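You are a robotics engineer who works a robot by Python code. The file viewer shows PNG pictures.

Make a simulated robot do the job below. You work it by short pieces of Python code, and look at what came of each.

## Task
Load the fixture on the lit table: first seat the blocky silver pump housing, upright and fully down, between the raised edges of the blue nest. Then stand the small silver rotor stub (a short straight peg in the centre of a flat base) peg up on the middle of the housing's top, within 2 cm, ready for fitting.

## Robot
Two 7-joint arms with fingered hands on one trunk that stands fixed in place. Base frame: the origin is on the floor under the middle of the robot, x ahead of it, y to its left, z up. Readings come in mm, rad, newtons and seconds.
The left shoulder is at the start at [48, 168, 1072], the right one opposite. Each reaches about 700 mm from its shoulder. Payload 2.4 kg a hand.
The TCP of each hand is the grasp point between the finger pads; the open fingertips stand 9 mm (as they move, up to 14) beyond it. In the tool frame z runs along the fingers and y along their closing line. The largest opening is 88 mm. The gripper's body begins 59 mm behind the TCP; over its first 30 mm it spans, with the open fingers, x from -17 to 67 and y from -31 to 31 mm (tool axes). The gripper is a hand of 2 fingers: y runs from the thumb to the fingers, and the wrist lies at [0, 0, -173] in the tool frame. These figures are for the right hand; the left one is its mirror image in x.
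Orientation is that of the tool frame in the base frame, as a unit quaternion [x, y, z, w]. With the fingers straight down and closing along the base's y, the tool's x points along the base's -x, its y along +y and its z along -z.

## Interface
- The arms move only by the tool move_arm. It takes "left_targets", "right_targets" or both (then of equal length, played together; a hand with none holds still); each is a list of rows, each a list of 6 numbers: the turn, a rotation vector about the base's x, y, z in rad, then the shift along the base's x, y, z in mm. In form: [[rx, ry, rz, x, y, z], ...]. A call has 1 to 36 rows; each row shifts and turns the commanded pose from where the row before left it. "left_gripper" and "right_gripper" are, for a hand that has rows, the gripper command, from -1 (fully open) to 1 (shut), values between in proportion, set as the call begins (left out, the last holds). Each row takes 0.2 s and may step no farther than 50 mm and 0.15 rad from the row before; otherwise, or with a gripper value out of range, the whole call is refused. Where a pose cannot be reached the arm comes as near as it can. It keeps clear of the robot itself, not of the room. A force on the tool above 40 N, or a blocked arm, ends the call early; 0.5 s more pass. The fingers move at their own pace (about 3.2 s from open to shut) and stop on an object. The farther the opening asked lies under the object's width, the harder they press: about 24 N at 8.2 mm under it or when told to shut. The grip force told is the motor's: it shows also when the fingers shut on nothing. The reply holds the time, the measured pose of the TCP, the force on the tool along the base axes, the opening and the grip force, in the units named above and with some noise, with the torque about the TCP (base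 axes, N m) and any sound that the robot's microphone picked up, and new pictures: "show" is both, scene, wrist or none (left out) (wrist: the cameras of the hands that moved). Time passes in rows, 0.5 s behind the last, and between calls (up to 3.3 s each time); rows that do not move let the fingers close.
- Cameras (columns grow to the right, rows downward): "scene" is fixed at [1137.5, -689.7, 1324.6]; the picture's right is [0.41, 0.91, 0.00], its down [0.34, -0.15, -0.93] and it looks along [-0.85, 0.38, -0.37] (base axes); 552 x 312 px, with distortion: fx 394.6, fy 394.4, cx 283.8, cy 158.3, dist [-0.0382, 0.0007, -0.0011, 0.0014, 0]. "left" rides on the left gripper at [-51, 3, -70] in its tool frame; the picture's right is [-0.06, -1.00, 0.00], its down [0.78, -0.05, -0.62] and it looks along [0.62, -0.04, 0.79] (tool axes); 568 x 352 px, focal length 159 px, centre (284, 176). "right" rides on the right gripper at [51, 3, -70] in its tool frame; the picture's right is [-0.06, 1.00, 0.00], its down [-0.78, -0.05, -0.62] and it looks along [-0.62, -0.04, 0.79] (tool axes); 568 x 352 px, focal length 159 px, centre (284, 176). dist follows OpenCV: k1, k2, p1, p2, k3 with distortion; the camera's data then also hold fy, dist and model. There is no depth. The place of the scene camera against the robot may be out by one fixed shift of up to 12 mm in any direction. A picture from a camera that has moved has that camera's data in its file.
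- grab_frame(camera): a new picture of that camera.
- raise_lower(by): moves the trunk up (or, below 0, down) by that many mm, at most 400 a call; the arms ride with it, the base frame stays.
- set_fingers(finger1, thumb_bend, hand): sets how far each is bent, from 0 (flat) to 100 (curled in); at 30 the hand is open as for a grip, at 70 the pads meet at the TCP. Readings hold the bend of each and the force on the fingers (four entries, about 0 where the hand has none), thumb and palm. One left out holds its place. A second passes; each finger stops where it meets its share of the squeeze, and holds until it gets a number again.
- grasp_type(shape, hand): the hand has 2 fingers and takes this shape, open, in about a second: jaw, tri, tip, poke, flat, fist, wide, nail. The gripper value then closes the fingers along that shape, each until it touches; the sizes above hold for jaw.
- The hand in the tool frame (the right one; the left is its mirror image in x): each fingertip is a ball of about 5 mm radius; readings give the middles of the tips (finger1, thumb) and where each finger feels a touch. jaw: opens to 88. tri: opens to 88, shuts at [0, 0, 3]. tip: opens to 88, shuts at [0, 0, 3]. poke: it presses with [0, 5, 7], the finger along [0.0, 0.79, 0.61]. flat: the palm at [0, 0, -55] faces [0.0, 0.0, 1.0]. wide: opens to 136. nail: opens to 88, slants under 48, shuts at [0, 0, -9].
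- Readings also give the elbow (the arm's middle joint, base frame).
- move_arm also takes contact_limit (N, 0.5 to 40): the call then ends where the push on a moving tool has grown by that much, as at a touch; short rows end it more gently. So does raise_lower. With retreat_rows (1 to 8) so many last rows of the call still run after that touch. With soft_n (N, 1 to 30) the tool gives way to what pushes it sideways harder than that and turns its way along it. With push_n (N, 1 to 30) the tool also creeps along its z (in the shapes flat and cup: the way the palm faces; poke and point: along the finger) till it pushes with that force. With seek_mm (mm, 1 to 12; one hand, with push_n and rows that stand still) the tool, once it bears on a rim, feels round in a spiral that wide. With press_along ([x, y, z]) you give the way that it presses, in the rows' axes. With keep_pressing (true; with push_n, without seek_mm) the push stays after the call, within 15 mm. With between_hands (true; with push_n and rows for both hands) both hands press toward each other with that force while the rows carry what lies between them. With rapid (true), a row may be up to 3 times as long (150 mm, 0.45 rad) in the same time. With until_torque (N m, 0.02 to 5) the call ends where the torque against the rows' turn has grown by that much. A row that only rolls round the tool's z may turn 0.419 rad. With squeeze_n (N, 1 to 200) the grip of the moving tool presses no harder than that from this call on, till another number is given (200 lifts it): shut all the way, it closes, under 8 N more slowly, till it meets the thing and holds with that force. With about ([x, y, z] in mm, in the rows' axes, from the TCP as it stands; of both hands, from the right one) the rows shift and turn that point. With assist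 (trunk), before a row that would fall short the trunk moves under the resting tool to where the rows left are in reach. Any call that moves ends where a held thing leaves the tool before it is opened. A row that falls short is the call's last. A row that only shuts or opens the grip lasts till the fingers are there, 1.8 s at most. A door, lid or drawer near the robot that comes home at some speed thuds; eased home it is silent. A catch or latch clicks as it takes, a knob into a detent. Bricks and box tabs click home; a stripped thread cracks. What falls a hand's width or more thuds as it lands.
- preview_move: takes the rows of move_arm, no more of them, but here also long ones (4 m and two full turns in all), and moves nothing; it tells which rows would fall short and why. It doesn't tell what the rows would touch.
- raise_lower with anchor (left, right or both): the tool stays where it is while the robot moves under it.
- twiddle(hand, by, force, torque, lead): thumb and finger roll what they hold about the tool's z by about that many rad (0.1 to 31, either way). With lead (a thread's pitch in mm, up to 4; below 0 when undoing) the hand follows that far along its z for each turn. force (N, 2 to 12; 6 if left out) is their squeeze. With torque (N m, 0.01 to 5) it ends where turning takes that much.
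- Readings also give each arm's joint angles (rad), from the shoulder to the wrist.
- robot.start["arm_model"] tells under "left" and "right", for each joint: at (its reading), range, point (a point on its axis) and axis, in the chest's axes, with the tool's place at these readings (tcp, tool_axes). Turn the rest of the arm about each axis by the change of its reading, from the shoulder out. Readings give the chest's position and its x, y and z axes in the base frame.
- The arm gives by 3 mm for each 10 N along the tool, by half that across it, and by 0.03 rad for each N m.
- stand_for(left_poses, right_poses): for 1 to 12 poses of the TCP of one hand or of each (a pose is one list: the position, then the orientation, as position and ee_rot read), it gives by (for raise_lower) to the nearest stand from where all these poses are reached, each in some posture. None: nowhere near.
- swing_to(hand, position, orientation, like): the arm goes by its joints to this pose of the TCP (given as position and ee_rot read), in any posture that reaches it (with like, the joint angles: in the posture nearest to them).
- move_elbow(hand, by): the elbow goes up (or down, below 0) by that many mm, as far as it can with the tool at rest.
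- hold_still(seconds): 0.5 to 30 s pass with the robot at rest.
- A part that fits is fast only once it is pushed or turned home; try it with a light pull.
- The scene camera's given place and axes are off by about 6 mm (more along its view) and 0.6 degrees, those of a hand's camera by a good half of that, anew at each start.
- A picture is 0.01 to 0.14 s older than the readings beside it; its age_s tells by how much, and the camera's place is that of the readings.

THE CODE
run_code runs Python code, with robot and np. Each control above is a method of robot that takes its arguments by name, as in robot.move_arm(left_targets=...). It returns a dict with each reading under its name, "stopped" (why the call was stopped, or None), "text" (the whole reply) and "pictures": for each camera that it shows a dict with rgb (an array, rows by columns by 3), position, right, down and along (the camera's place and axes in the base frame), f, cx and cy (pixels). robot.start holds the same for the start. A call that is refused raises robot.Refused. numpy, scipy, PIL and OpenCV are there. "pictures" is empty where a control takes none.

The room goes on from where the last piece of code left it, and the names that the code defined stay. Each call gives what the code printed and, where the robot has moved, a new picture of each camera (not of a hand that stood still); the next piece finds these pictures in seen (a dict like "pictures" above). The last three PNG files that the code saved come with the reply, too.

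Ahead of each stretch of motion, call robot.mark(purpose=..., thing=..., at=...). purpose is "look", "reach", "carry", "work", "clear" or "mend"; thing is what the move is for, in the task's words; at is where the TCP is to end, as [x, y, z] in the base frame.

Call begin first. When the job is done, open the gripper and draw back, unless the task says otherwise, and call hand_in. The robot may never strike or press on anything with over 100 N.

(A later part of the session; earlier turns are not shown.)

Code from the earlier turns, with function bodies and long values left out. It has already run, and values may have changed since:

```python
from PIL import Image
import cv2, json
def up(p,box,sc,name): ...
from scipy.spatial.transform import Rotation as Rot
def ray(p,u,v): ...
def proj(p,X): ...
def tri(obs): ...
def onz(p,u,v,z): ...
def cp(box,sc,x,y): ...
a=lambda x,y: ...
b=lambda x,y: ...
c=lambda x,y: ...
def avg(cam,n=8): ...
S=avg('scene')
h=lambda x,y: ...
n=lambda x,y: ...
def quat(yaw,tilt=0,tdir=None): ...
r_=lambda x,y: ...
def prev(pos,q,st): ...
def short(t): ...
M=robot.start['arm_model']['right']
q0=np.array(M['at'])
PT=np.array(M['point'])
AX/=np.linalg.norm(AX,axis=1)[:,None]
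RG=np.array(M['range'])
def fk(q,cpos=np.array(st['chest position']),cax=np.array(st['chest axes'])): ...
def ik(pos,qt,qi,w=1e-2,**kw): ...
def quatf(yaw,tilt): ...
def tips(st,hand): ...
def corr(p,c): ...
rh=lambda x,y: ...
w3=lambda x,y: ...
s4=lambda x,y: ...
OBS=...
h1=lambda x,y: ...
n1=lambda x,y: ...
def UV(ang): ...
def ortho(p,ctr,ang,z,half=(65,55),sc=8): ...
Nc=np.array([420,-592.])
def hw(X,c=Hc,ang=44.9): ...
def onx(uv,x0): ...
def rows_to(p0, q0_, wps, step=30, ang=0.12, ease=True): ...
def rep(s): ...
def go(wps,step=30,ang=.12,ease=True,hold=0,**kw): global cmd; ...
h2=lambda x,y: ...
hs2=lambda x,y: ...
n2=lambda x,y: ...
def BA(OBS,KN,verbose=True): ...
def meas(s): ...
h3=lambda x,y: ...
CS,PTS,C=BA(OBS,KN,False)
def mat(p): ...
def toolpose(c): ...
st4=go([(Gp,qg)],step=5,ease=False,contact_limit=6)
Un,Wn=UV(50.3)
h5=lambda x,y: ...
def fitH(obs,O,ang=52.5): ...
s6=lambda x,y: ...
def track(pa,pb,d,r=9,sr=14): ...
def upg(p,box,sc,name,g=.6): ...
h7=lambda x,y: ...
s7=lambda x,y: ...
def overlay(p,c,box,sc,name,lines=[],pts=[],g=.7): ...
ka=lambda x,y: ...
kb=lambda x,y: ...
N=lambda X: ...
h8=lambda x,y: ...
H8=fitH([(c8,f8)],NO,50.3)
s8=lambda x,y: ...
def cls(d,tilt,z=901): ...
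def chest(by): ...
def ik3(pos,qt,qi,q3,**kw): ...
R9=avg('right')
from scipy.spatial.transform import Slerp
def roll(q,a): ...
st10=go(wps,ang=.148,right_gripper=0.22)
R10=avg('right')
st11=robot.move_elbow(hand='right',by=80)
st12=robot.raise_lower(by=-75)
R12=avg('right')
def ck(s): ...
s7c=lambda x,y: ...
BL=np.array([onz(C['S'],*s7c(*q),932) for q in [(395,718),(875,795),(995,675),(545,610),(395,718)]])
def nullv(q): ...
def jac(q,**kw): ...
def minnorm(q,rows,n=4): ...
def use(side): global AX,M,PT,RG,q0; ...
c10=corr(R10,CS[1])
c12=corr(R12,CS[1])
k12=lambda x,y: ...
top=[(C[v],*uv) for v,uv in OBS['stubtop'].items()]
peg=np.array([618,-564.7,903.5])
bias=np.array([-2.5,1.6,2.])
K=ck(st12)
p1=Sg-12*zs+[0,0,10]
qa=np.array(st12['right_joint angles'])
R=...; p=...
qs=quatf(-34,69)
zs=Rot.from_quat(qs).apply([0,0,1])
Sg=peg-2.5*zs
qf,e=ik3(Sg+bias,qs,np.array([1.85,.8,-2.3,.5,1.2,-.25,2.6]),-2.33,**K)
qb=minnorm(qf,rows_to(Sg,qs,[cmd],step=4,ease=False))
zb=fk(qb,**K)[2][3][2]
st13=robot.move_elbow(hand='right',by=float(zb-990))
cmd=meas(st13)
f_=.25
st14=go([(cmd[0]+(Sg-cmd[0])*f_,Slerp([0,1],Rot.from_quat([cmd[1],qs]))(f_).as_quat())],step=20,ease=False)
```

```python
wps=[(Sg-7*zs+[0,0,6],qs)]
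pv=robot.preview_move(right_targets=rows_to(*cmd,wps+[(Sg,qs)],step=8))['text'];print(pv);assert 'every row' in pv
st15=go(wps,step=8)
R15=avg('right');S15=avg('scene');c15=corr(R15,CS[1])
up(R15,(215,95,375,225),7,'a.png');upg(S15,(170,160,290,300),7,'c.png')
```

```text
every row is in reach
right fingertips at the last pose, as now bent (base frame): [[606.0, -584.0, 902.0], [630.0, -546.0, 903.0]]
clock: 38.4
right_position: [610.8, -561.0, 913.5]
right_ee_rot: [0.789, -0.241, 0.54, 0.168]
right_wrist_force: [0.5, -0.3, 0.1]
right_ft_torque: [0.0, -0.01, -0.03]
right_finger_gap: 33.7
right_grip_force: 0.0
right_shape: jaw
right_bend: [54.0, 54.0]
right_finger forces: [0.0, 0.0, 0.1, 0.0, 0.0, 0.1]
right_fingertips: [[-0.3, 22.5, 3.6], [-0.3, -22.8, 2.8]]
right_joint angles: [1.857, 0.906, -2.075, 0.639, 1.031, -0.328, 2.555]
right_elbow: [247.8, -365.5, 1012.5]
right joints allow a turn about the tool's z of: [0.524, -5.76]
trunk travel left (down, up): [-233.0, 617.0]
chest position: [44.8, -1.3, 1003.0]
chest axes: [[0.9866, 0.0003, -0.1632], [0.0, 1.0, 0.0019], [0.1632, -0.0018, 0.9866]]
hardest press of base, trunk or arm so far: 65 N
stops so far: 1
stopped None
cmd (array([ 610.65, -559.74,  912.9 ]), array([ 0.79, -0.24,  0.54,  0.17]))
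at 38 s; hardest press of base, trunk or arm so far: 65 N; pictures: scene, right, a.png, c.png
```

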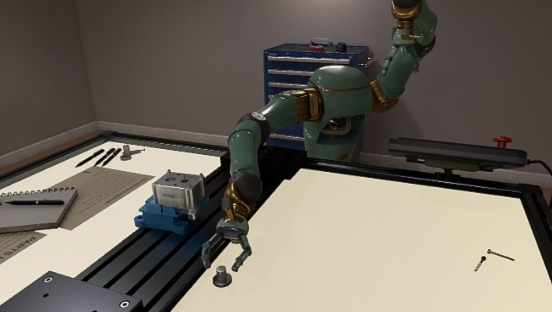

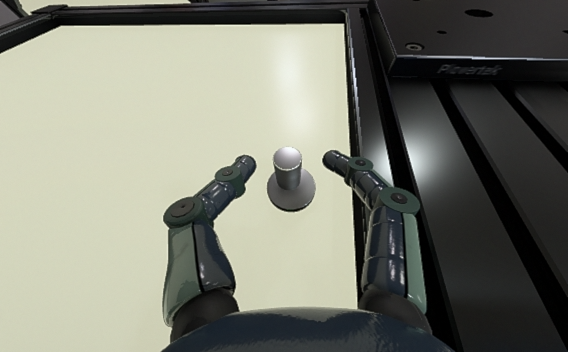

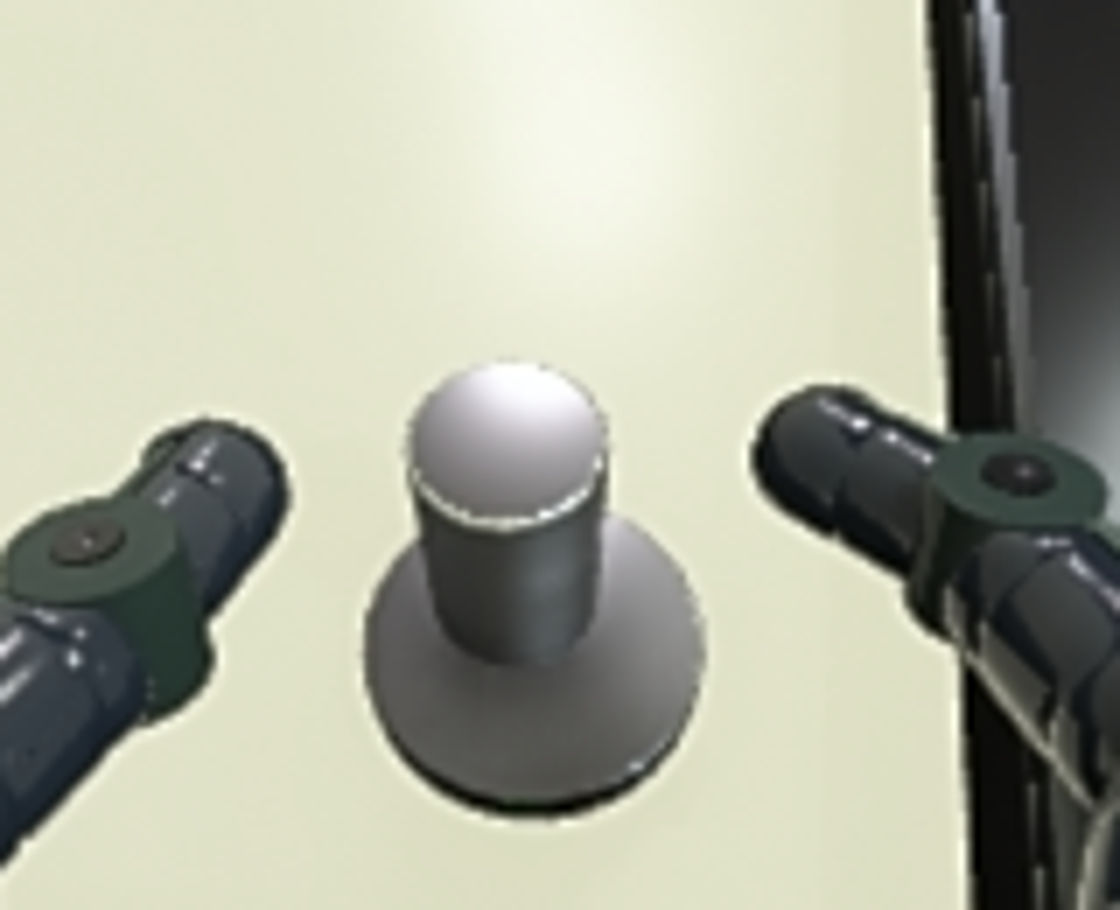

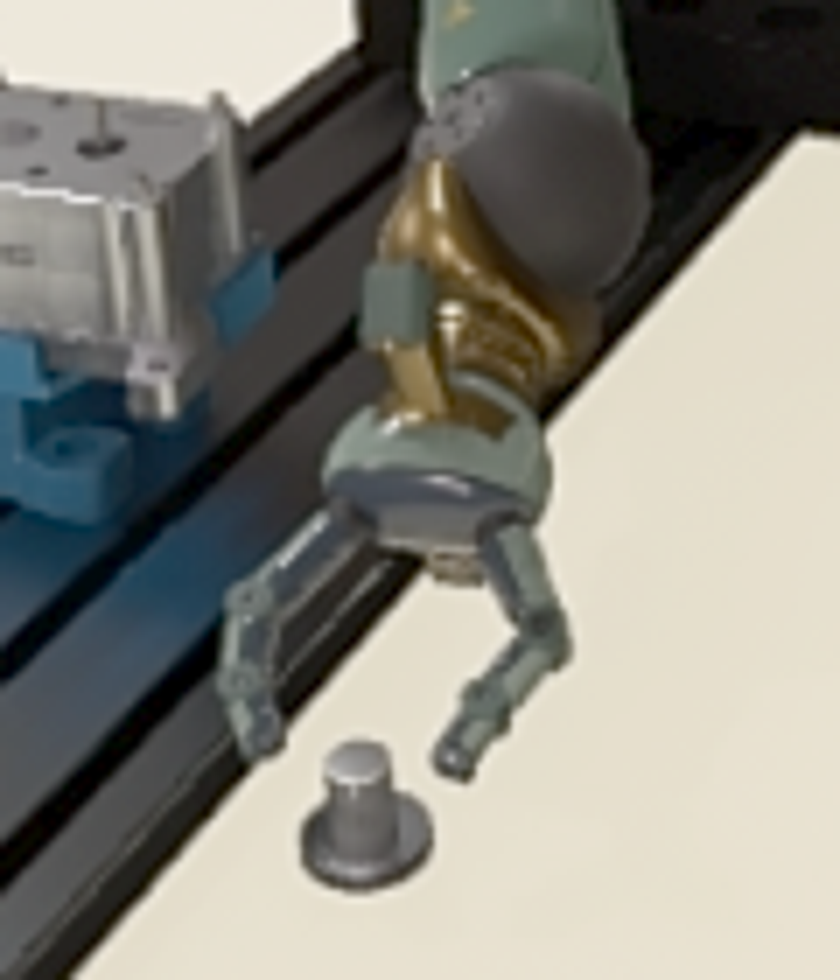

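```python
for sa,sb in ((st13,st14),(st14,st15)):
    qa=np.array(sa['right_joint angles']);qb=np.array(sb['right_joint angles']);print('null drift',nullv((qa+qb)/2)@(qb-qa),nullv((qa+qb)/2))
k15=lambda x,y:cp((215,95),7,x,y)
tp,tR=toolpose(c15);print(tp,st15['right_position'])
ptop=onz(c15,*k15(508,446),911);print('peg top',ptop,'dia',np.linalg.norm(onz(c15,*k15(406,455),911)-onz(c15,*k15(611,448),911)),'base',onz(c15,*k15(534,645),885.9))
print('peg in tool',tR.T@(ptop-tp))
ts=lambda x,y:cp((170,160),7,x,y)
tf=tri([(c15,*k15(820,450)),(C['S'],*ts(264,738))]);tt=tri([(c15,*k15(222,487)),(C['S'],*ts(452,760))]);print('tips',tf,tt,tips(st15,'right'))
pt=tri([(c15,*k15(508,446)),(C['S'],*ts(358,762))]);print('peg',pt)
mid_=(tf[0]+tt[0])/2;print('need',pt[0]+[0,0,-7]-mid_, ptop+[0,0,-7]-(tp+tR@[-.3,-.15,3.2]))
for q3 in (-2.3,-2.1,-1.9,-1.7,-1.5):
    q,e=ik3(Sg+bias,qs,np.array(st15['right_joint angles']),q3,**K);print(q,fk(q,**K)[2][3],jac(q,**K)[3:,3])
print(fk(np.array(st15['right_joint angles']),**K)[2][3])
```

```text
null drift 0.012438116149138038 [-0.34  0.17  0.8  -0.   -0.33 -0.25 -0.19]
null drift 0.30772222490436885 [-0.31  0.13  0.82 -0.   -0.3  -0.22 -0.28]
[ 609.71 -560.43  913.68] [610.8, -561.0, 913.5]
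peg top [ 616.3 -563.7  911. ] dia 15.844557425185478 base [ 611.6 -562.3  885.9]
peg in tool [ 0.13 -1.    7.76]
tips (array([ 601.1, -581.8,  911.9]), [0.1, 0.1]) (array([ 626.4, -544.1,  911.3]), [0.2, 0.2]) [[ 600.85 -581.45  912.03]
 [ 625.67 -543.54  912.1 ]]
peg (array([ 616.7, -564. ,  910.3]), [0.0, 0.0])
need [ 2.95 -1.05 -8.3 ] [ 4.12 -1.78 -8.25]
[ 1.85  0.81 -2.3   0.48  1.42 -0.22  2.39] [ 263.51 -348.86 1004.85] [0.39 0.46 0.8 ]
[ 1.8   0.83 -2.1   0.48  1.29 -0.27  2.35] [ 261.39 -351.24  999.8 ] [0.31 0.34 0.89]
[ 1.75  0.85 -1.9   0.48  1.17 -0.3   2.31] [ 259.82 -352.84  994.45] [0.23 0.21 0.95]
[ 1.69  0.86 -1.7   0.48  1.07 -0.34  2.25] [ 258.78 -353.68  988.92] [0.14 0.08 0.99]
[ 1.64  0.86 -1.5   0.48  0.97 -0.37  2.19] [ 258.28 -353.78  983.29] [ 0.04 -0.05  1.  ]
[ 247.36 -365.16 1010.17]
at 38 s; hardest press of base, trunk or arm so far: 65 N; pictures: none, as the robot has not moved
```

```python
cmd=(meas(st15)[0],qs);Sg=cmd[0]+[3.4,-1.3,-7.8]
robot.mark(purpose='reach',thing='rotor stub',at=Sg.tolist())
st16=go([(Sg,qs)],step=5,ease=False)
assert not st16['stopped'] and st16['right_elbow'][2]>998
st17=robot.move_arm(right_targets=[[0]*6],right_gripper=1,squeeze_n=12);rep(st17)
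R17=avg('right');S17=avg('scene');c17=corr(R17,CS[1])
up(R17,(215,95,375,225),7,'a.png');upg(S17,(170,160,290,300),7,'c.png')
```

```text
clock: 39.3
right_position: [614.7, -561.1, 904.2]
right_ee_rot: [0.789, -0.239, 0.54, 0.168]
right_wrist_force: [0.1, 0.5, -0.1]
right_ft_torque: [0.03, -0.01, -0.03]
right_finger_gap: 33.7
right_grip_force: 0.0
right_shape: jaw
right_bend: [54.0, 54.0]
right_finger forces: [0.1, 0.0, 0.1, 0.0, 0.1, 0.0]
right_fingertips: [[-0.3, 22.5, 3.6], [-0.3, -22.8, 2.8]]
right_joint angles: [1.815, 0.871, -2.065, 0.567, 1.094, -0.298, 2.503]
right_elbow: [252.6, -362.8, 1004.2]
right joints allow a turn about the tool's z of: [0.698, -5.585]
trunk travel left (down, up): [-233.0, 617.0]
chest position: [44.9, -1.2, 1003.0]
chest axes: [[0.9866, 0.0003, -0.1633], [0.0, 1.0, 0.0018], [0.1633, -0.0018, 0.9866]]
hardest press of base, trunk or arm so far: 65 N
stops so far: 1
stopped None
cmd (array([ 614.2, -562.3,  905.7]), array([ 0.79, -0.24,  0.54,  0.17]))
clock: 40.7
right_position: [614.8, -561.0, 904.2]
right_ee_rot: [0.789, -0.24, 0.54, 0.168]
right_wrist_force: [-0.3, 0.2, 0.7]
right_mean force: [-0.27, -0.04, -0.02]
right_ft_torque: [-0.04, -0.03, 0.02]
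right_finger_gap: 11.0
right_grip_force: 11.8
right_shape: jaw
right_bend: [66.0, 64.0]
right_finger forces: [11.8, 0.0, 0.0, 0.0, 11.8, 0.0]
right_fingertips: [[-0.3, 9.3, 2.4], [0.2, -10.8, 3.3]]
right_touch: [[0.0, 7.3, 2.7], [-0.1, -9.3, 3.0]]
right_joint angles: [1.815, 0.871, -2.065, 0.567, 1.096, -0.298, 2.503]
right_elbow: [252.6, -362.8, 1004.2]
right joints allow a turn about the tool's z of: [0.698, -5.585]
trunk travel left (down, up): [-233.0, 617.0]
chest position: [44.9, -1.2, 1003.0]
chest axes: [[0.9866, 0.0003, -0.1633], [0.0, 1.0, 0.0018], [0.1633, -0.0018, 0.9866]]
hardest press of base, trunk or arm so far: 65 N
stops so far: 1
stopped None
at 41 s; hardest press of base, trunk or arm so far: 65 N; pictures: scene, right, a.png, c.png
```

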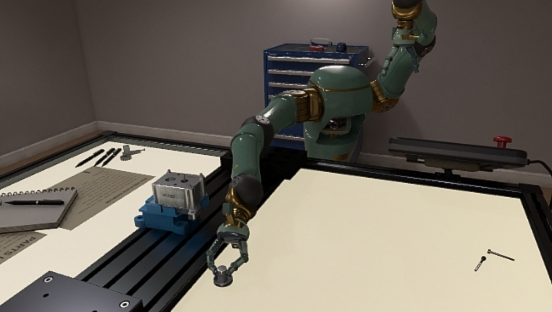

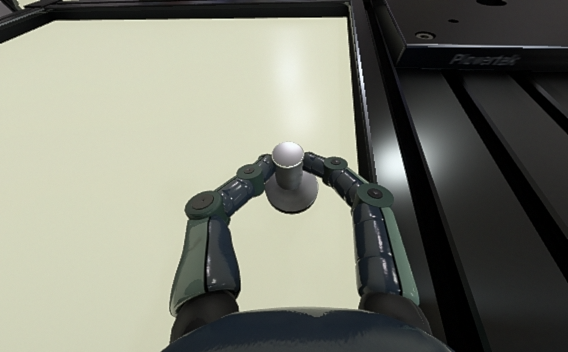

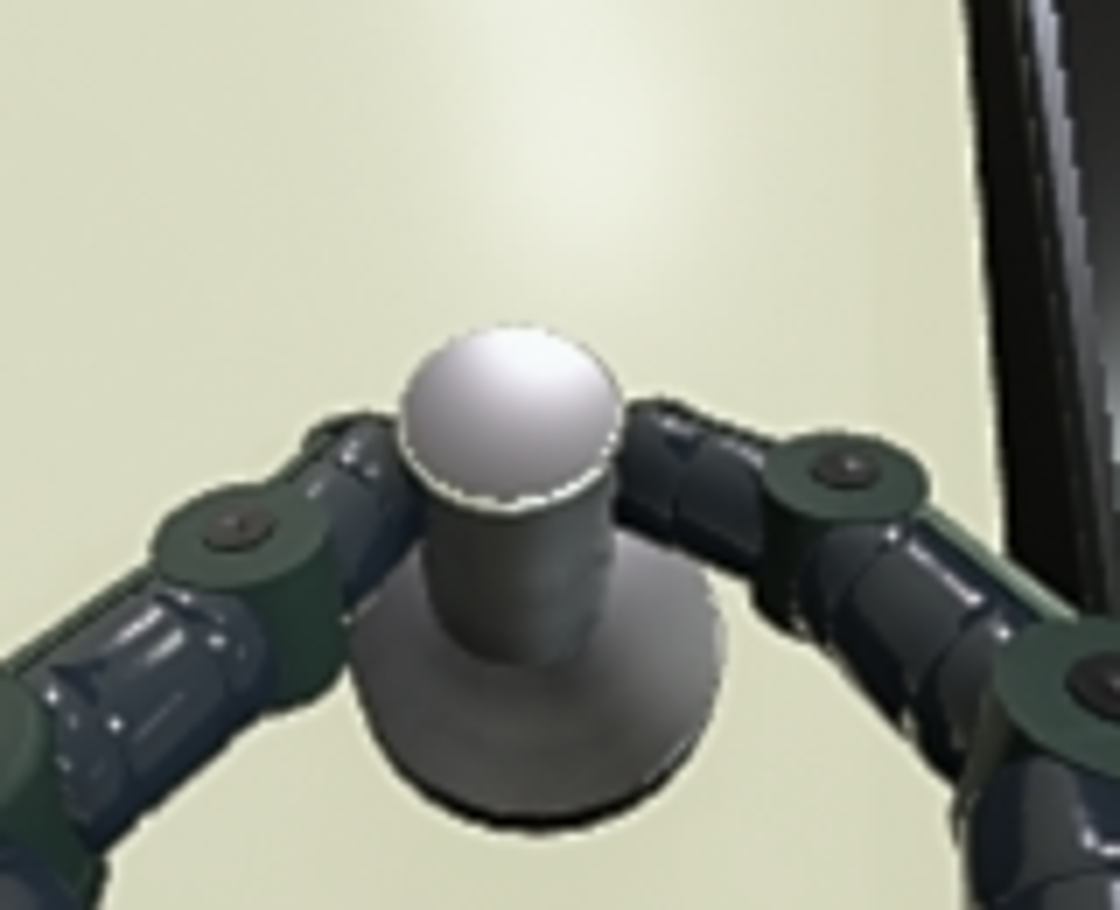

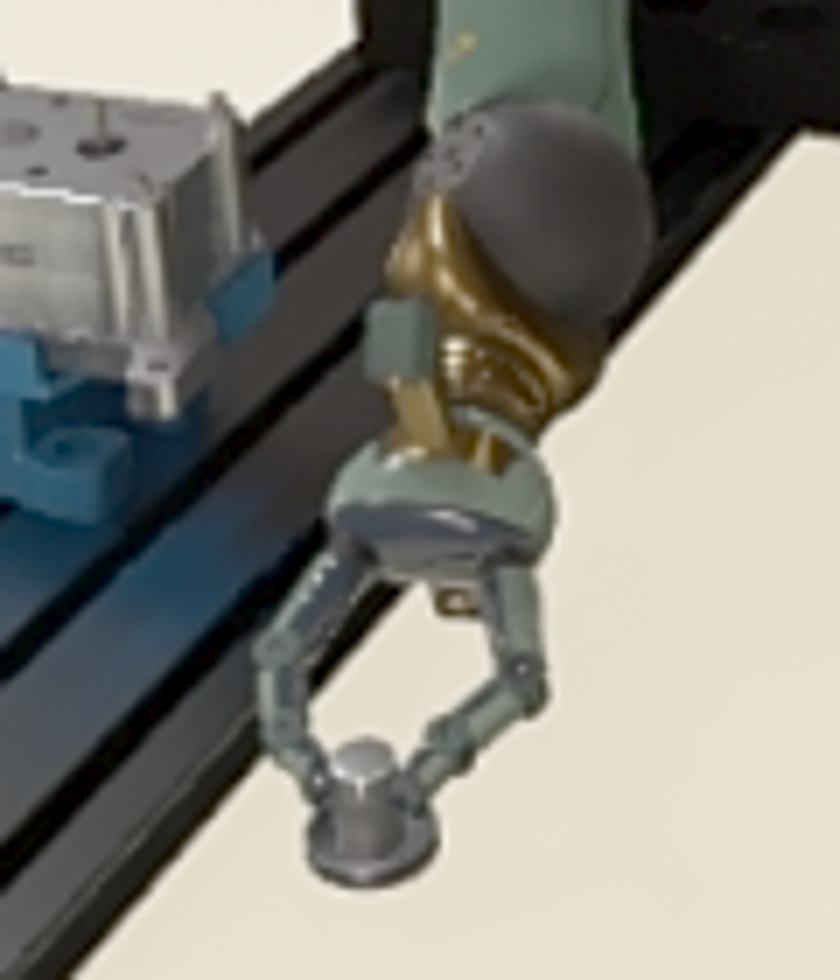

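```python
def NP(u_,w_,z): return np.r_[Nc,z]+u_*Un+w_*Wn
def sim(q,rows):
    q=np.array(q,float);out=[]
    for r in rows:
        q=minnorm(q,[r],3)
        for it in range(30):
            g=np.clip(q,RG[:,0]+.5,RG[:,1]-.5)-q;g[3]=0;nv=nullv(q);s_=nv@g
            if abs(s_)<1e-3: break
            q=q+nv*np.clip(1.2*s_,-.05,.05)
        out.append(q.copy())
    return np.array(out)
_fk=fk
fk=lambda q,cpos=K['cpos'],cax=K['cax']:_fk(q,cpos,cax)
tp,tR=toolpose(c17);base17=onz(c17,*k15(536,645),885.9);top17=onz(c17,*k15(510,420),911)
baseT=tR.T@(base17+[0,0,-4.6]-tp);print('base in tool',baseT,'top',tR.T@(top17-tp))
cmd=(meas(st17)[0],qs)
tgtB=H8[0]-5.5*Un-0.5*Wn
def plan(yaw):
    qp=quatf(yaw,69);Pp=tgtB-Rot.from_quat(qp).apply(baseT)
    return Pp,qp,[(cmd[0]+[-4,1,40],quatf(-31,69)),(NP(105,88,1035),quatf(yaw+2,69)),(NP(38,28,1050),quatf(yaw+1,69)),(Pp+[0,0,14],qp)]
for yaw in (-38,-32,-26):
    Pp,qp,wps=plan(yaw);rows=rows_to(*cmd,wps,step=22);Q=sim(st17['right_joint angles'],rows)
    print(yaw,Pp,len(rows),[round(fk(q)[2][3][2]) for q in Q],Q[:,6].max(),np.abs(Q[:,5]).min(),Q[-1])
```

```text
base in tool [-23.01   0.46   7.15] top [ 6.47 -0.66  1.01]
-38 [ 428.19 -593.12 1019.43] 18 [1008, 1013, 1020, 1027, 1036, 1045, 1053, 1058, 1060, 1059, 1054, 1046, 1035, 1025, 1017, 1009, 1002, 997] 2.453558894563621 0.30557978392566343 [ 2.47  1.65 -1.89  1.55  0.84 -0.95  2.21]
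-32 [ 428.24 -592.96 1019.43] 18 [1008, 1013, 1020, 1026, 1035, 1043, 1051, 1056, 1057, 1055, 1049, 1041, 1031, 1022, 1013, 1005, 999, 994] 2.453574859994963 0.30557704216709874 [ 2.47  1.67 -1.87  1.52  0.99 -0.88  2.04]
-26 [ 428.28 -592.79 1019.43] 18 [1008, 1013, 1020, 1026, 1034, 1042, 1048, 1052, 1053, 1051, 1046, 1038, 1028, 1019, 1011, 1004, 997, 992] 2.4535884421161867 0.30557470982532686 [ 2.47  1.68 -1.85  1.47  1.16 -0.83  1.84]
at 41 s; hardest press of base, trunk or arm so far: 65 N; pictures: none, as the robot has not moved
```

```python
def blockgap(q):
    pts=fk(q)[2];t=np.linspace(0,1,25)[:,None];X=np.r_[pts[1]+(pts[3]-pts[1])*t,pts[3]+(pts[5]-pts[3])*t]
    poly=BL[:4,:2].astype(np.float32)
    return min(np.hypot(max(0,-cv2.pointPolygonTest(poly,(float(x[0]),float(x[1])),True)),x[2]-932) for x in X)
def plan(yaw):
    qp=quatf(yaw,69);Pp=tgtB-Rot.from_quat(qp).apply(baseT)
    return Pp,qp,[(cmd[0]+[-4,1,40],quatf(-35,69)),(NP(105,88,1035),quatf(-34+(yaw+34)*.45,69)),(NP(38,28,1050),quatf(-34+(yaw+34)*.85,69)),(Pp+[0,0,14],qp)]
for yaw in (-40,-48,-56,-64):
    Pp,qp,wps=plan(yaw);zp=Rot.from_quat(qp).apply([0,0,1])
    rows=rows_to(*cmd,wps,step=22)+rows_to(*wps[-1],[(Pp,qp)],step=14,ease=False)+rows_to(Pp,qp,[(Pp-25*zp+[0,0,30],qp),(Pp+[30,90,110],quatf(yaw+8,55))],step=40)
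    Q=sim(st17['right_joint angles'],rows)
    print(yaw,Pp,len(rows),[round(fk(q)[2][3][2]) for q in Q],[round(blockgap(q)) for q in Q],Q[:,6].max(),Q[18],Q[-1],robot.preview_move(right_targets=rows)['text'][:100])
```

```text
-40 [ 428.17 -593.18 1019.43] 26 [1008, 1014, 1021, 1028, 1036, 1045, 1053, 1059, 1061, 1059, 1054, 1047, 1037, 1027, 1019, 1011, 1004, 999, 997, 995, 993, 997, 1013, 1033, 1054, 1068] [72, 77, 81, 85, 90, 96, 101, 104, 106, 105, 103, 99, 94, 89, 86, 83, 81, 81, 80, 80, 80, 82, 86, 94, 105, 113] 2.4946610007204244 [ 2.46  1.65 -1.91  1.57  0.79 -0.96  2.28] [ 2.46  1.28 -1.61  1.38  1.11 -1.44  2.07] every row is in reach
right fingertips at the last pose, as now bent (base frame): [[453.0, -512.0, 
-48 [ 428.06 -593.38 1019.43] 26 [1008, 1014, 1021, 1028, 1037, 1046, 1054, 1059, 1062, 1061, 1057, 1051, 1043, 1034, 1026, 1018, 1011, 1007, 1004, 1002, 1001, 1005, 1020, 1040, 1060, 1074] [72, 77, 81, 85, 91, 96, 101, 104, 106, 106, 104, 101, 97, 92, 88, 85, 83, 82, 81, 80, 81, 83, 88, 97, 108, 115] 2.5073239484313263 [ 2.46  1.6  -1.95  1.59  0.66 -1.08  2.47] [ 2.47  1.25 -1.64  1.39  1.02 -1.5   2.22] every row is in reach
right fingertips at the last pose, as now bent (base frame): [[452.0, -512.0, 
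-56 [ 427.92 -593.56 1019.43] 26 [1008, 1014, 1021, 1028, 1037, 1045, 1051, 1054, 1053, 1047, 1039, 1032, 1026, 1021, 1017, 1013, 1011, 1009, 1008, 1007, 1009, 1011, 1015, 1031, 1061, 1082] [72, 77, 81, 85, 91, 95, 99, 101, 101, 97, 93, 89, 86, 83, 80, 79, 79, 79, 79, 79, 81, 82, 80, 89, 108, 119] 2.622412859566307 [ 1.62  1.54 -1.12  1.58  0.55 -1.22  2.6 ] [ 2.49  1.2  -1.69  1.38  0.95 -1.57  2.35] every row is in reach
right fingertips at the last pose, as now bent (base frame): [[450.0, -512.0, 
-64 [ 427.77 -593.73 1019.43] 26 [1008, 1014, 1021, 1028, 1034, 1038, 1042, 1043, 1041, 1033, 1025, 1017, 1010, 1004, 998, 991, 984, 977, 971, 964, 969, 983, 1007, 1041, 1078, 1092] [72, 77, 81, 85, 89, 92, 94, 95, 93, 89, 84, 79, 75, 71, 67, 62, 56, 52, 47, 42, 45, 56, 73, 95, 118, 124] 2.5182489453246673 [ 0.98  1.33 -0.3   1.54  0.31 -1.43  2.5 ] [ 2.51  1.15 -1.77  1.35  0.9  -1.63  2.47] every row is in reach
right fingertips at the last pose, as now bent (base frame): [[449.0, -511.0,
at 41 s; hardest press of base, trunk or arm so far: 65 N; pictures: scene
```

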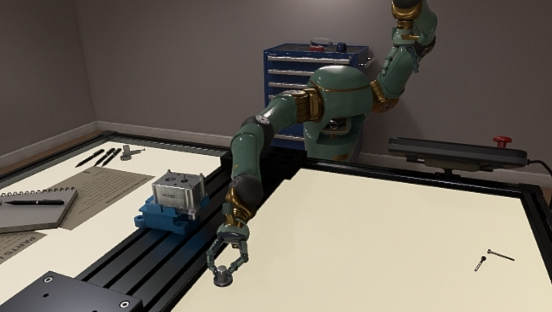

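```python
Pp,qp,wps=plan(-42);zp=Rot.from_quat(qp).apply([0,0,1]);wps[-1]=(Pp+[0,0,21],qp)
robot.mark(purpose='carry',thing='rotor stub',at=Pp.tolist())
st18=go(wps,step=20,hold=2)
R18=avg('right');S18=avg('scene');c18=corr(R18,CS[1])
up(R18,(195,115,375,275),6,'a.png');upg(S18,(130,125,220,235),9,'c.png',.7)
```

```text
clock: 45.9
right_position: [426.0, -592.6, 1040.1]
right_ee_rot: [0.771, -0.296, 0.527, 0.203]
right_wrist_force: [0.1, -0.5, -1.0]
right_mean force: [-0.04, 0.05, -0.23]
right_ft_torque: [0.02, 0.02, 0.02]
right_finger_gap: 11.0
right_grip_force: 11.6
right_shape: jaw
right_bend: [66.0, 64.0]
right_finger forces: [12.0, 0.0, 0.1, 0.0, 12.0, 0.0]
right_fingertips: [[-0.3, 9.3, 2.4], [0.2, -10.8, 3.3]]
right_touch: [[-0.4, 7.4, 3.0], [-0.3, -8.1, 2.9]]
right_joint angles: [2.503, 1.611, -1.923, 1.545, 0.784, -1.016, 2.297]
right_elbow: [78.0, -440.7, 1005.6]
right joints allow a turn about the tool's z of: [0.698, -5.236]
trunk travel left (down, up): [-233.0, 617.0]
chest position: [43.0, -2.1, 1004.0]
chest axes: [[0.9866, 0.0003, -0.1629], [0.0, 1.0, 0.0021], [0.1629, -0.0021, 0.9866]]
hardest press of base, trunk or arm so far: 65 N
stops so far: 1
stopped None
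cmd (array([ 428.14, -593.23, 1040.43]), array([ 0.77, -0.3 ,  0.53,  0.2 ]))
at 46 s; hardest press of base, trunk or arm so far: 65 N; pictures: scene, right, a.png, c.png
```

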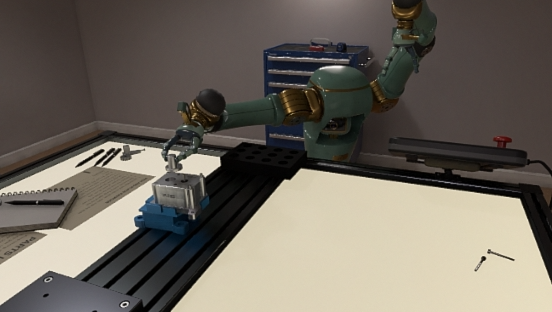

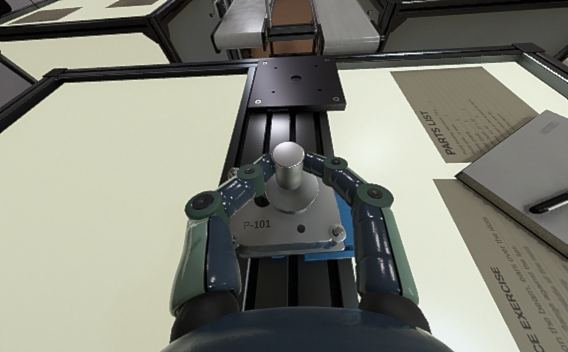

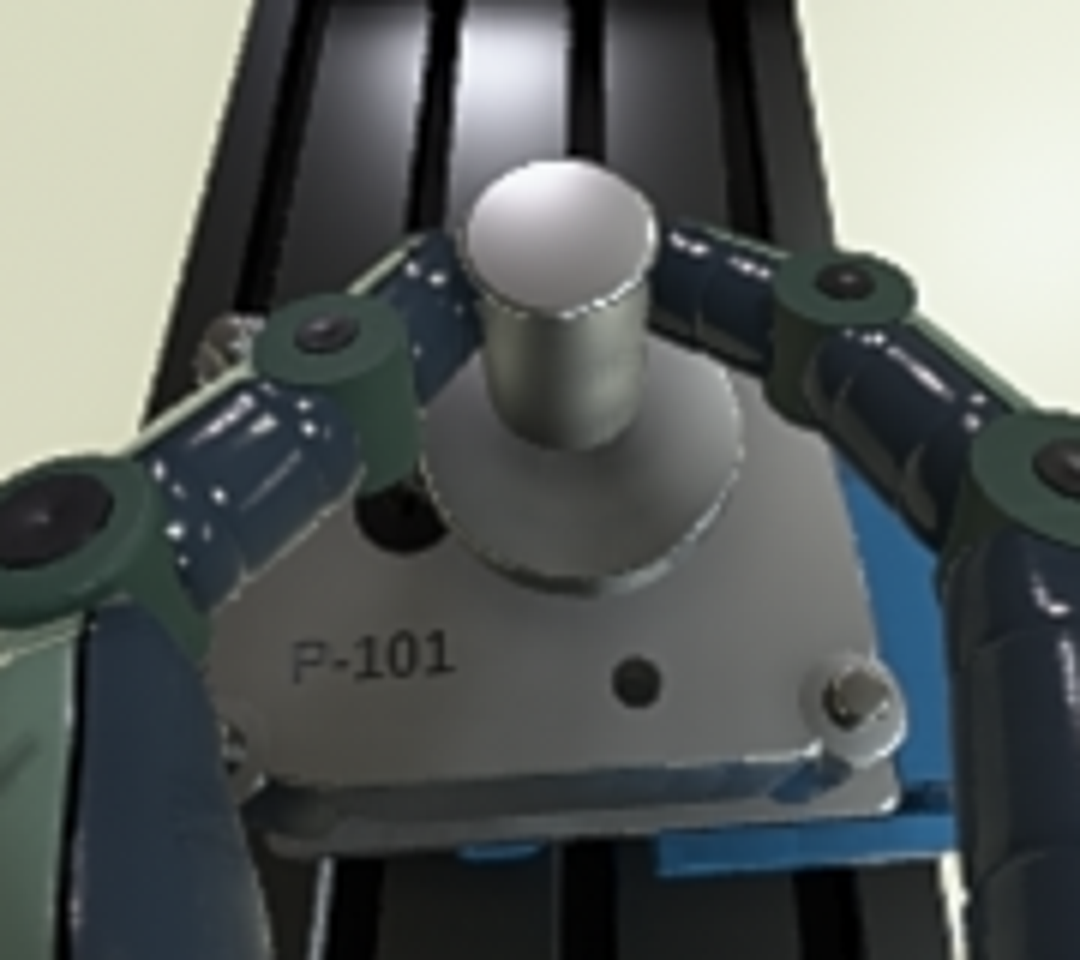

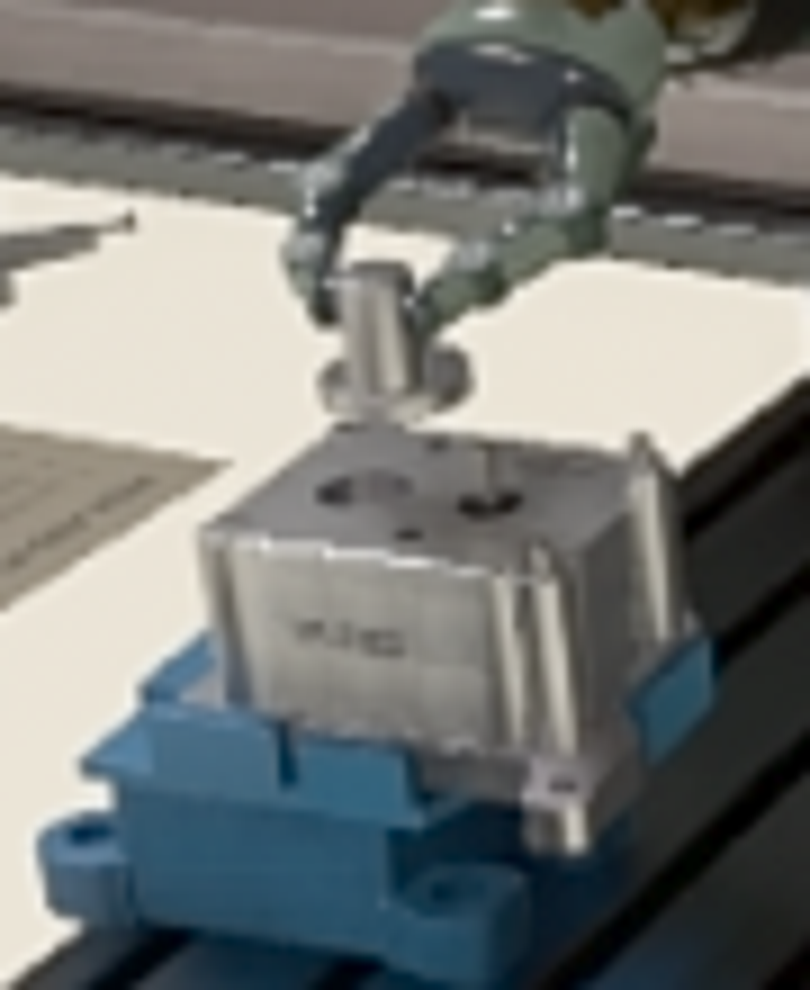

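```python
k18=lambda x,y:cp((195,115),6,x,y);zT=H8[0][2]
tp,tR=toolpose(c18);b18=tp+tR@baseT
ph=onz(c18,*k18(403,508),zT);s2=onz(c18,*k18(637,682),zT)
Oe=(ph-16.5*Un-1.7*Wn+s2+9.5*Un+22.4*Wn)/2
print('pin',N(ph),'hole',N(s2),'origin',N(Oe),'base',N(b18),N(onz(c18,*k18(582,437),b18[2]+4.6)))
d=Oe-5.5*Un-0.5*Wn-b18;print(d);assert np.linalg.norm(d[:2])<6
cmd=(meas(st18)[0],qp);Pp=cmd[0]+d
robot.mark(purpose='carry',thing='rotor stub',at=Pp.tolist())
rows=rows_to(*cmd,[(Pp+[0,0,15],qp),(Pp+[0,0,4],qp)],step=4,ease=False)+[[0,0,0,0,0,-1.2]]*7
st19=robot.move_arm(right_targets=rows,contact_limit=2);rep(st19);print(Pp)
R19=avg('right');S19=avg('scene');c19=corr(R19,CS[1])
up(R19,(195,115,375,275),6,'a.png');upg(S19,(130,135,220,235),10,'c.png',.7)
```

```text
pin [26.3, 8.5, 995.4] hole [-0.7, -15.1, 995.4] origin [9.3, 7.0, 995.4] base [3.8, 4.1, 1016.7] [3.5, 3.6, 1021.3]
[  1.91  -1.58 -21.26]
clock: 48.9
right_position: [428.3, -594.6, 1018.0]
right_ee_rot: [0.77, -0.296, 0.528, 0.203]
right_wrist_force: [1.1, 0.9, 1.3]
right_ft_torque: [-0.02, 0.0, 0.02]
right_finger_gap: 11.0
right_grip_force: 12.1
right_shape: jaw
right_bend: [66.0, 64.0]
right_finger forces: [11.9, 0.0, 0.0, 0.0, 12.3, 0.0]
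right_fingertips: [[-0.3, 9.3, 2.4], [0.2, -10.8, 3.3]]
right_touch: [[0.5, 6.4, 3.5], [-0.5, -8.0, 2.8]]
right_joint angles: [2.457, 1.637, -1.944, 1.56, 0.75, -0.962, 2.346]
right_elbow: [72.3, -438.6, 998.1]
right joints allow a turn about the tool's z of: [0.524, -5.236]
trunk travel left (down, up): [-232.0, 617.0]
chest position: [42.9, -1.8, 1004.0]
chest axes: [[0.9867, 0.0003, -0.1628], [0.0, 1.0, 0.0018], [0.1628, -0.0018, 0.9867]]
hardest press of base, trunk or arm so far: 65 N
stops so far: 1
stopped in row 12 (right hand): the force on the tool changed by as much as was asked; the commanded pose now lies on the row's line, as far along as the tool got
stopped stopped in row 12 (right hand): the force on the tool changed by as much as was asked; the commanded pose now lies on the row's line, as far along as the tool got
[ 427.91 -594.18 1018.84]
at 49 s; hardest press of base, trunk or arm so far: 65 N; pictures: scene, right, a.png, c.png
```

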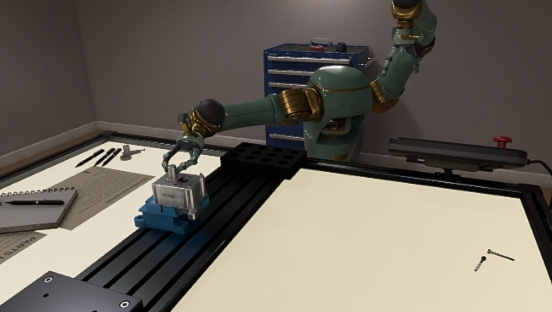

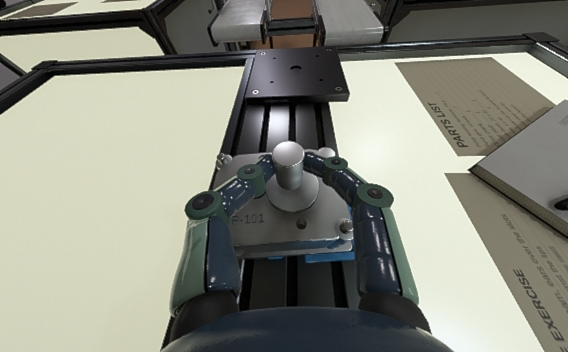

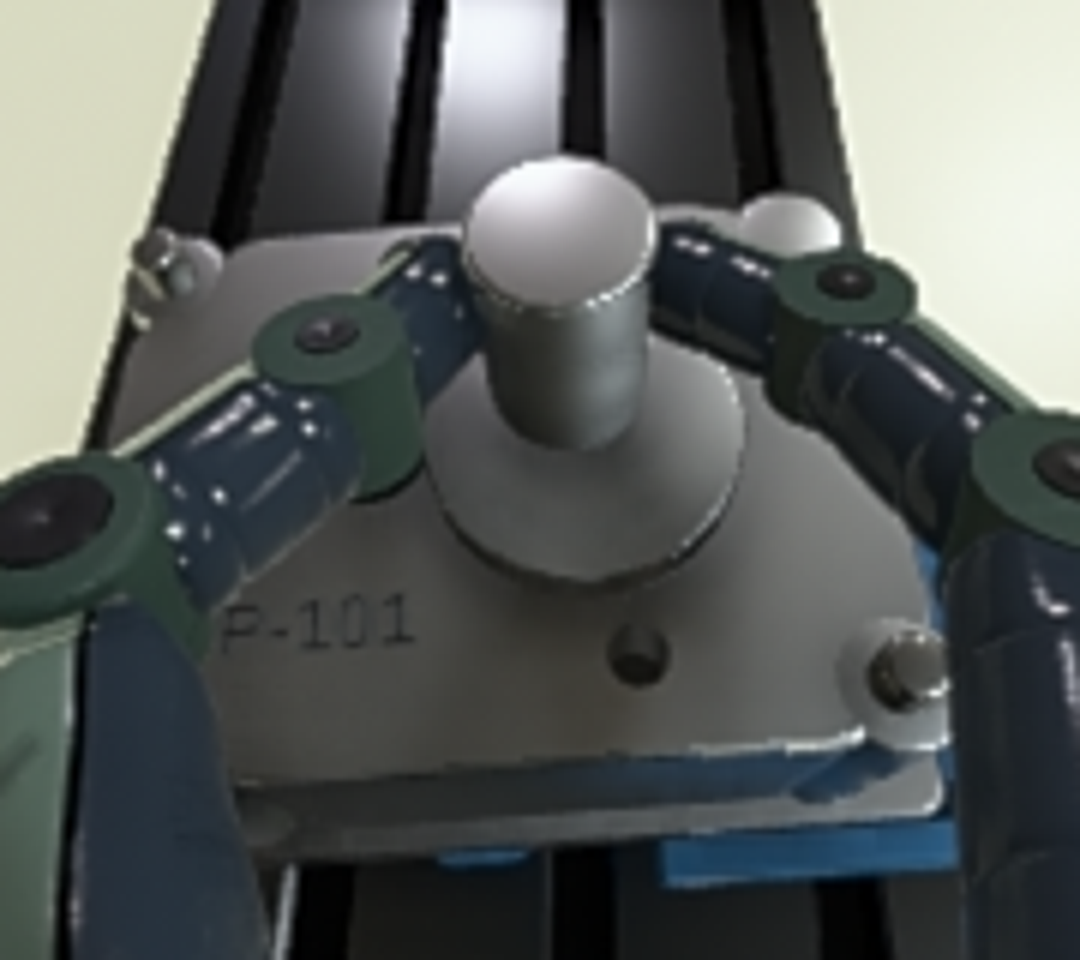

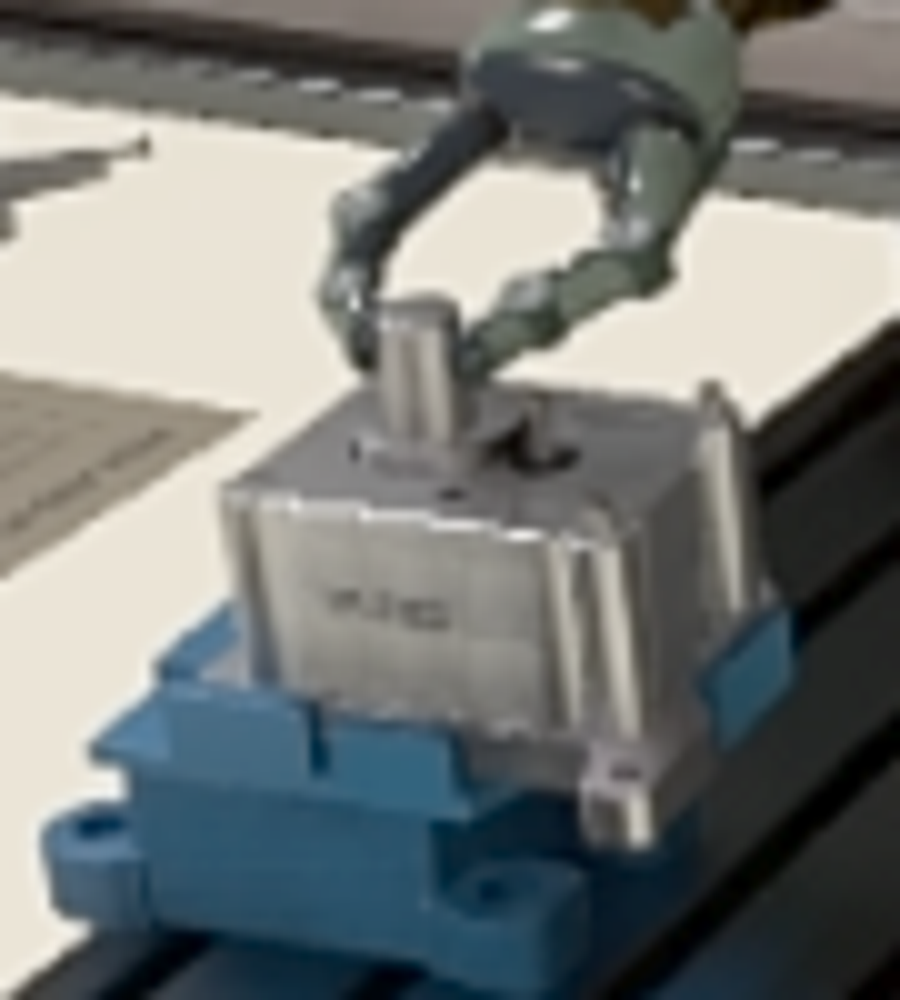

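```python
cmd=(meas(st19)[0],qp)
pend=cmd[0]+[-8,45,115]
rows=[[0]*6]*5+rows_to(*cmd,[(cmd[0]-6*zp+[0,0,28],qp),(pend,quatf(-40,60))],step=20)
Q=sim(st19['right_joint angles'],rows);gap=[round(blockgap(q)) for q in Q];pv=robot.preview_move(right_targets=rows)['text'];print(gap,pv)
assert min(gap)>72 and 'every row' in pv
robot.mark(purpose='clear',thing='rotor stub',at=pend.tolist())
st20=robot.move_arm(right_targets=rows,right_gripper=0.15);rep(st20)
R20=avg('right');S20=avg('scene');c20=corr(R20,CS[1])
up(R20,(245,130,375,240),8,'a.png');upg(S20,(130,150,220,240),11,'c.png',.7)
Image.fromarray(np.vstack([S['rgb'][120:],S20['rgb'][120:]])).resize((1104,768),Image.BICUBIC).save('b.png')
```

```text
[80, 80, 80, 80, 80, 80, 81, 83, 86, 89, 93, 98, 101, 104] every row is in reach
right fingertips at the last pose, as now bent (base frame): [[416.0, -559.0, 1131.0], [429.0, -542.0, 1131.0]]
clock: 52.9
right_position: [421.8, -548.8, 1132.2]
right_ee_rot: [0.814, -0.296, 0.469, 0.173]
right_wrist_force: [-0.3, 0.8, 0.6]
right_ft_torque: [0.03, -0.03, -0.02]
right_finger_gap: 38.2
right_grip_force: 0.1
right_shape: jaw
right_bend: [53.0, 53.0]
right_finger forces: [0.0, 0.0, 0.0, 0.1, 0.0, 0.0]
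right_fingertips: [[-0.2, 23.5, 3.0], [-0.7, -24.9, 3.0]]
right_joint angles: [2.585, 1.382, -1.707, 1.408, 0.99, -1.41, 2.101]
right_elbow: [110.5, -427.3, 1055.1]
right joints allow a turn about the tool's z of: [0.873, -5.061]
trunk travel left (down, up): [-232.0, 617.0]
chest position: [43.1, -1.9, 1004.0]
chest axes: [[0.9866, 0.0003, -0.163], [0.0, 1.0, 0.0019], [0.163, -0.0019, 0.9866]]
hardest press of base, trunk or arm so far: 65 N
stops so far: 1
stopped None
at 53 s; hardest press of base, trunk or arm so far: 65 N; pictures: scene, right, a.png, c.png, b.png
```

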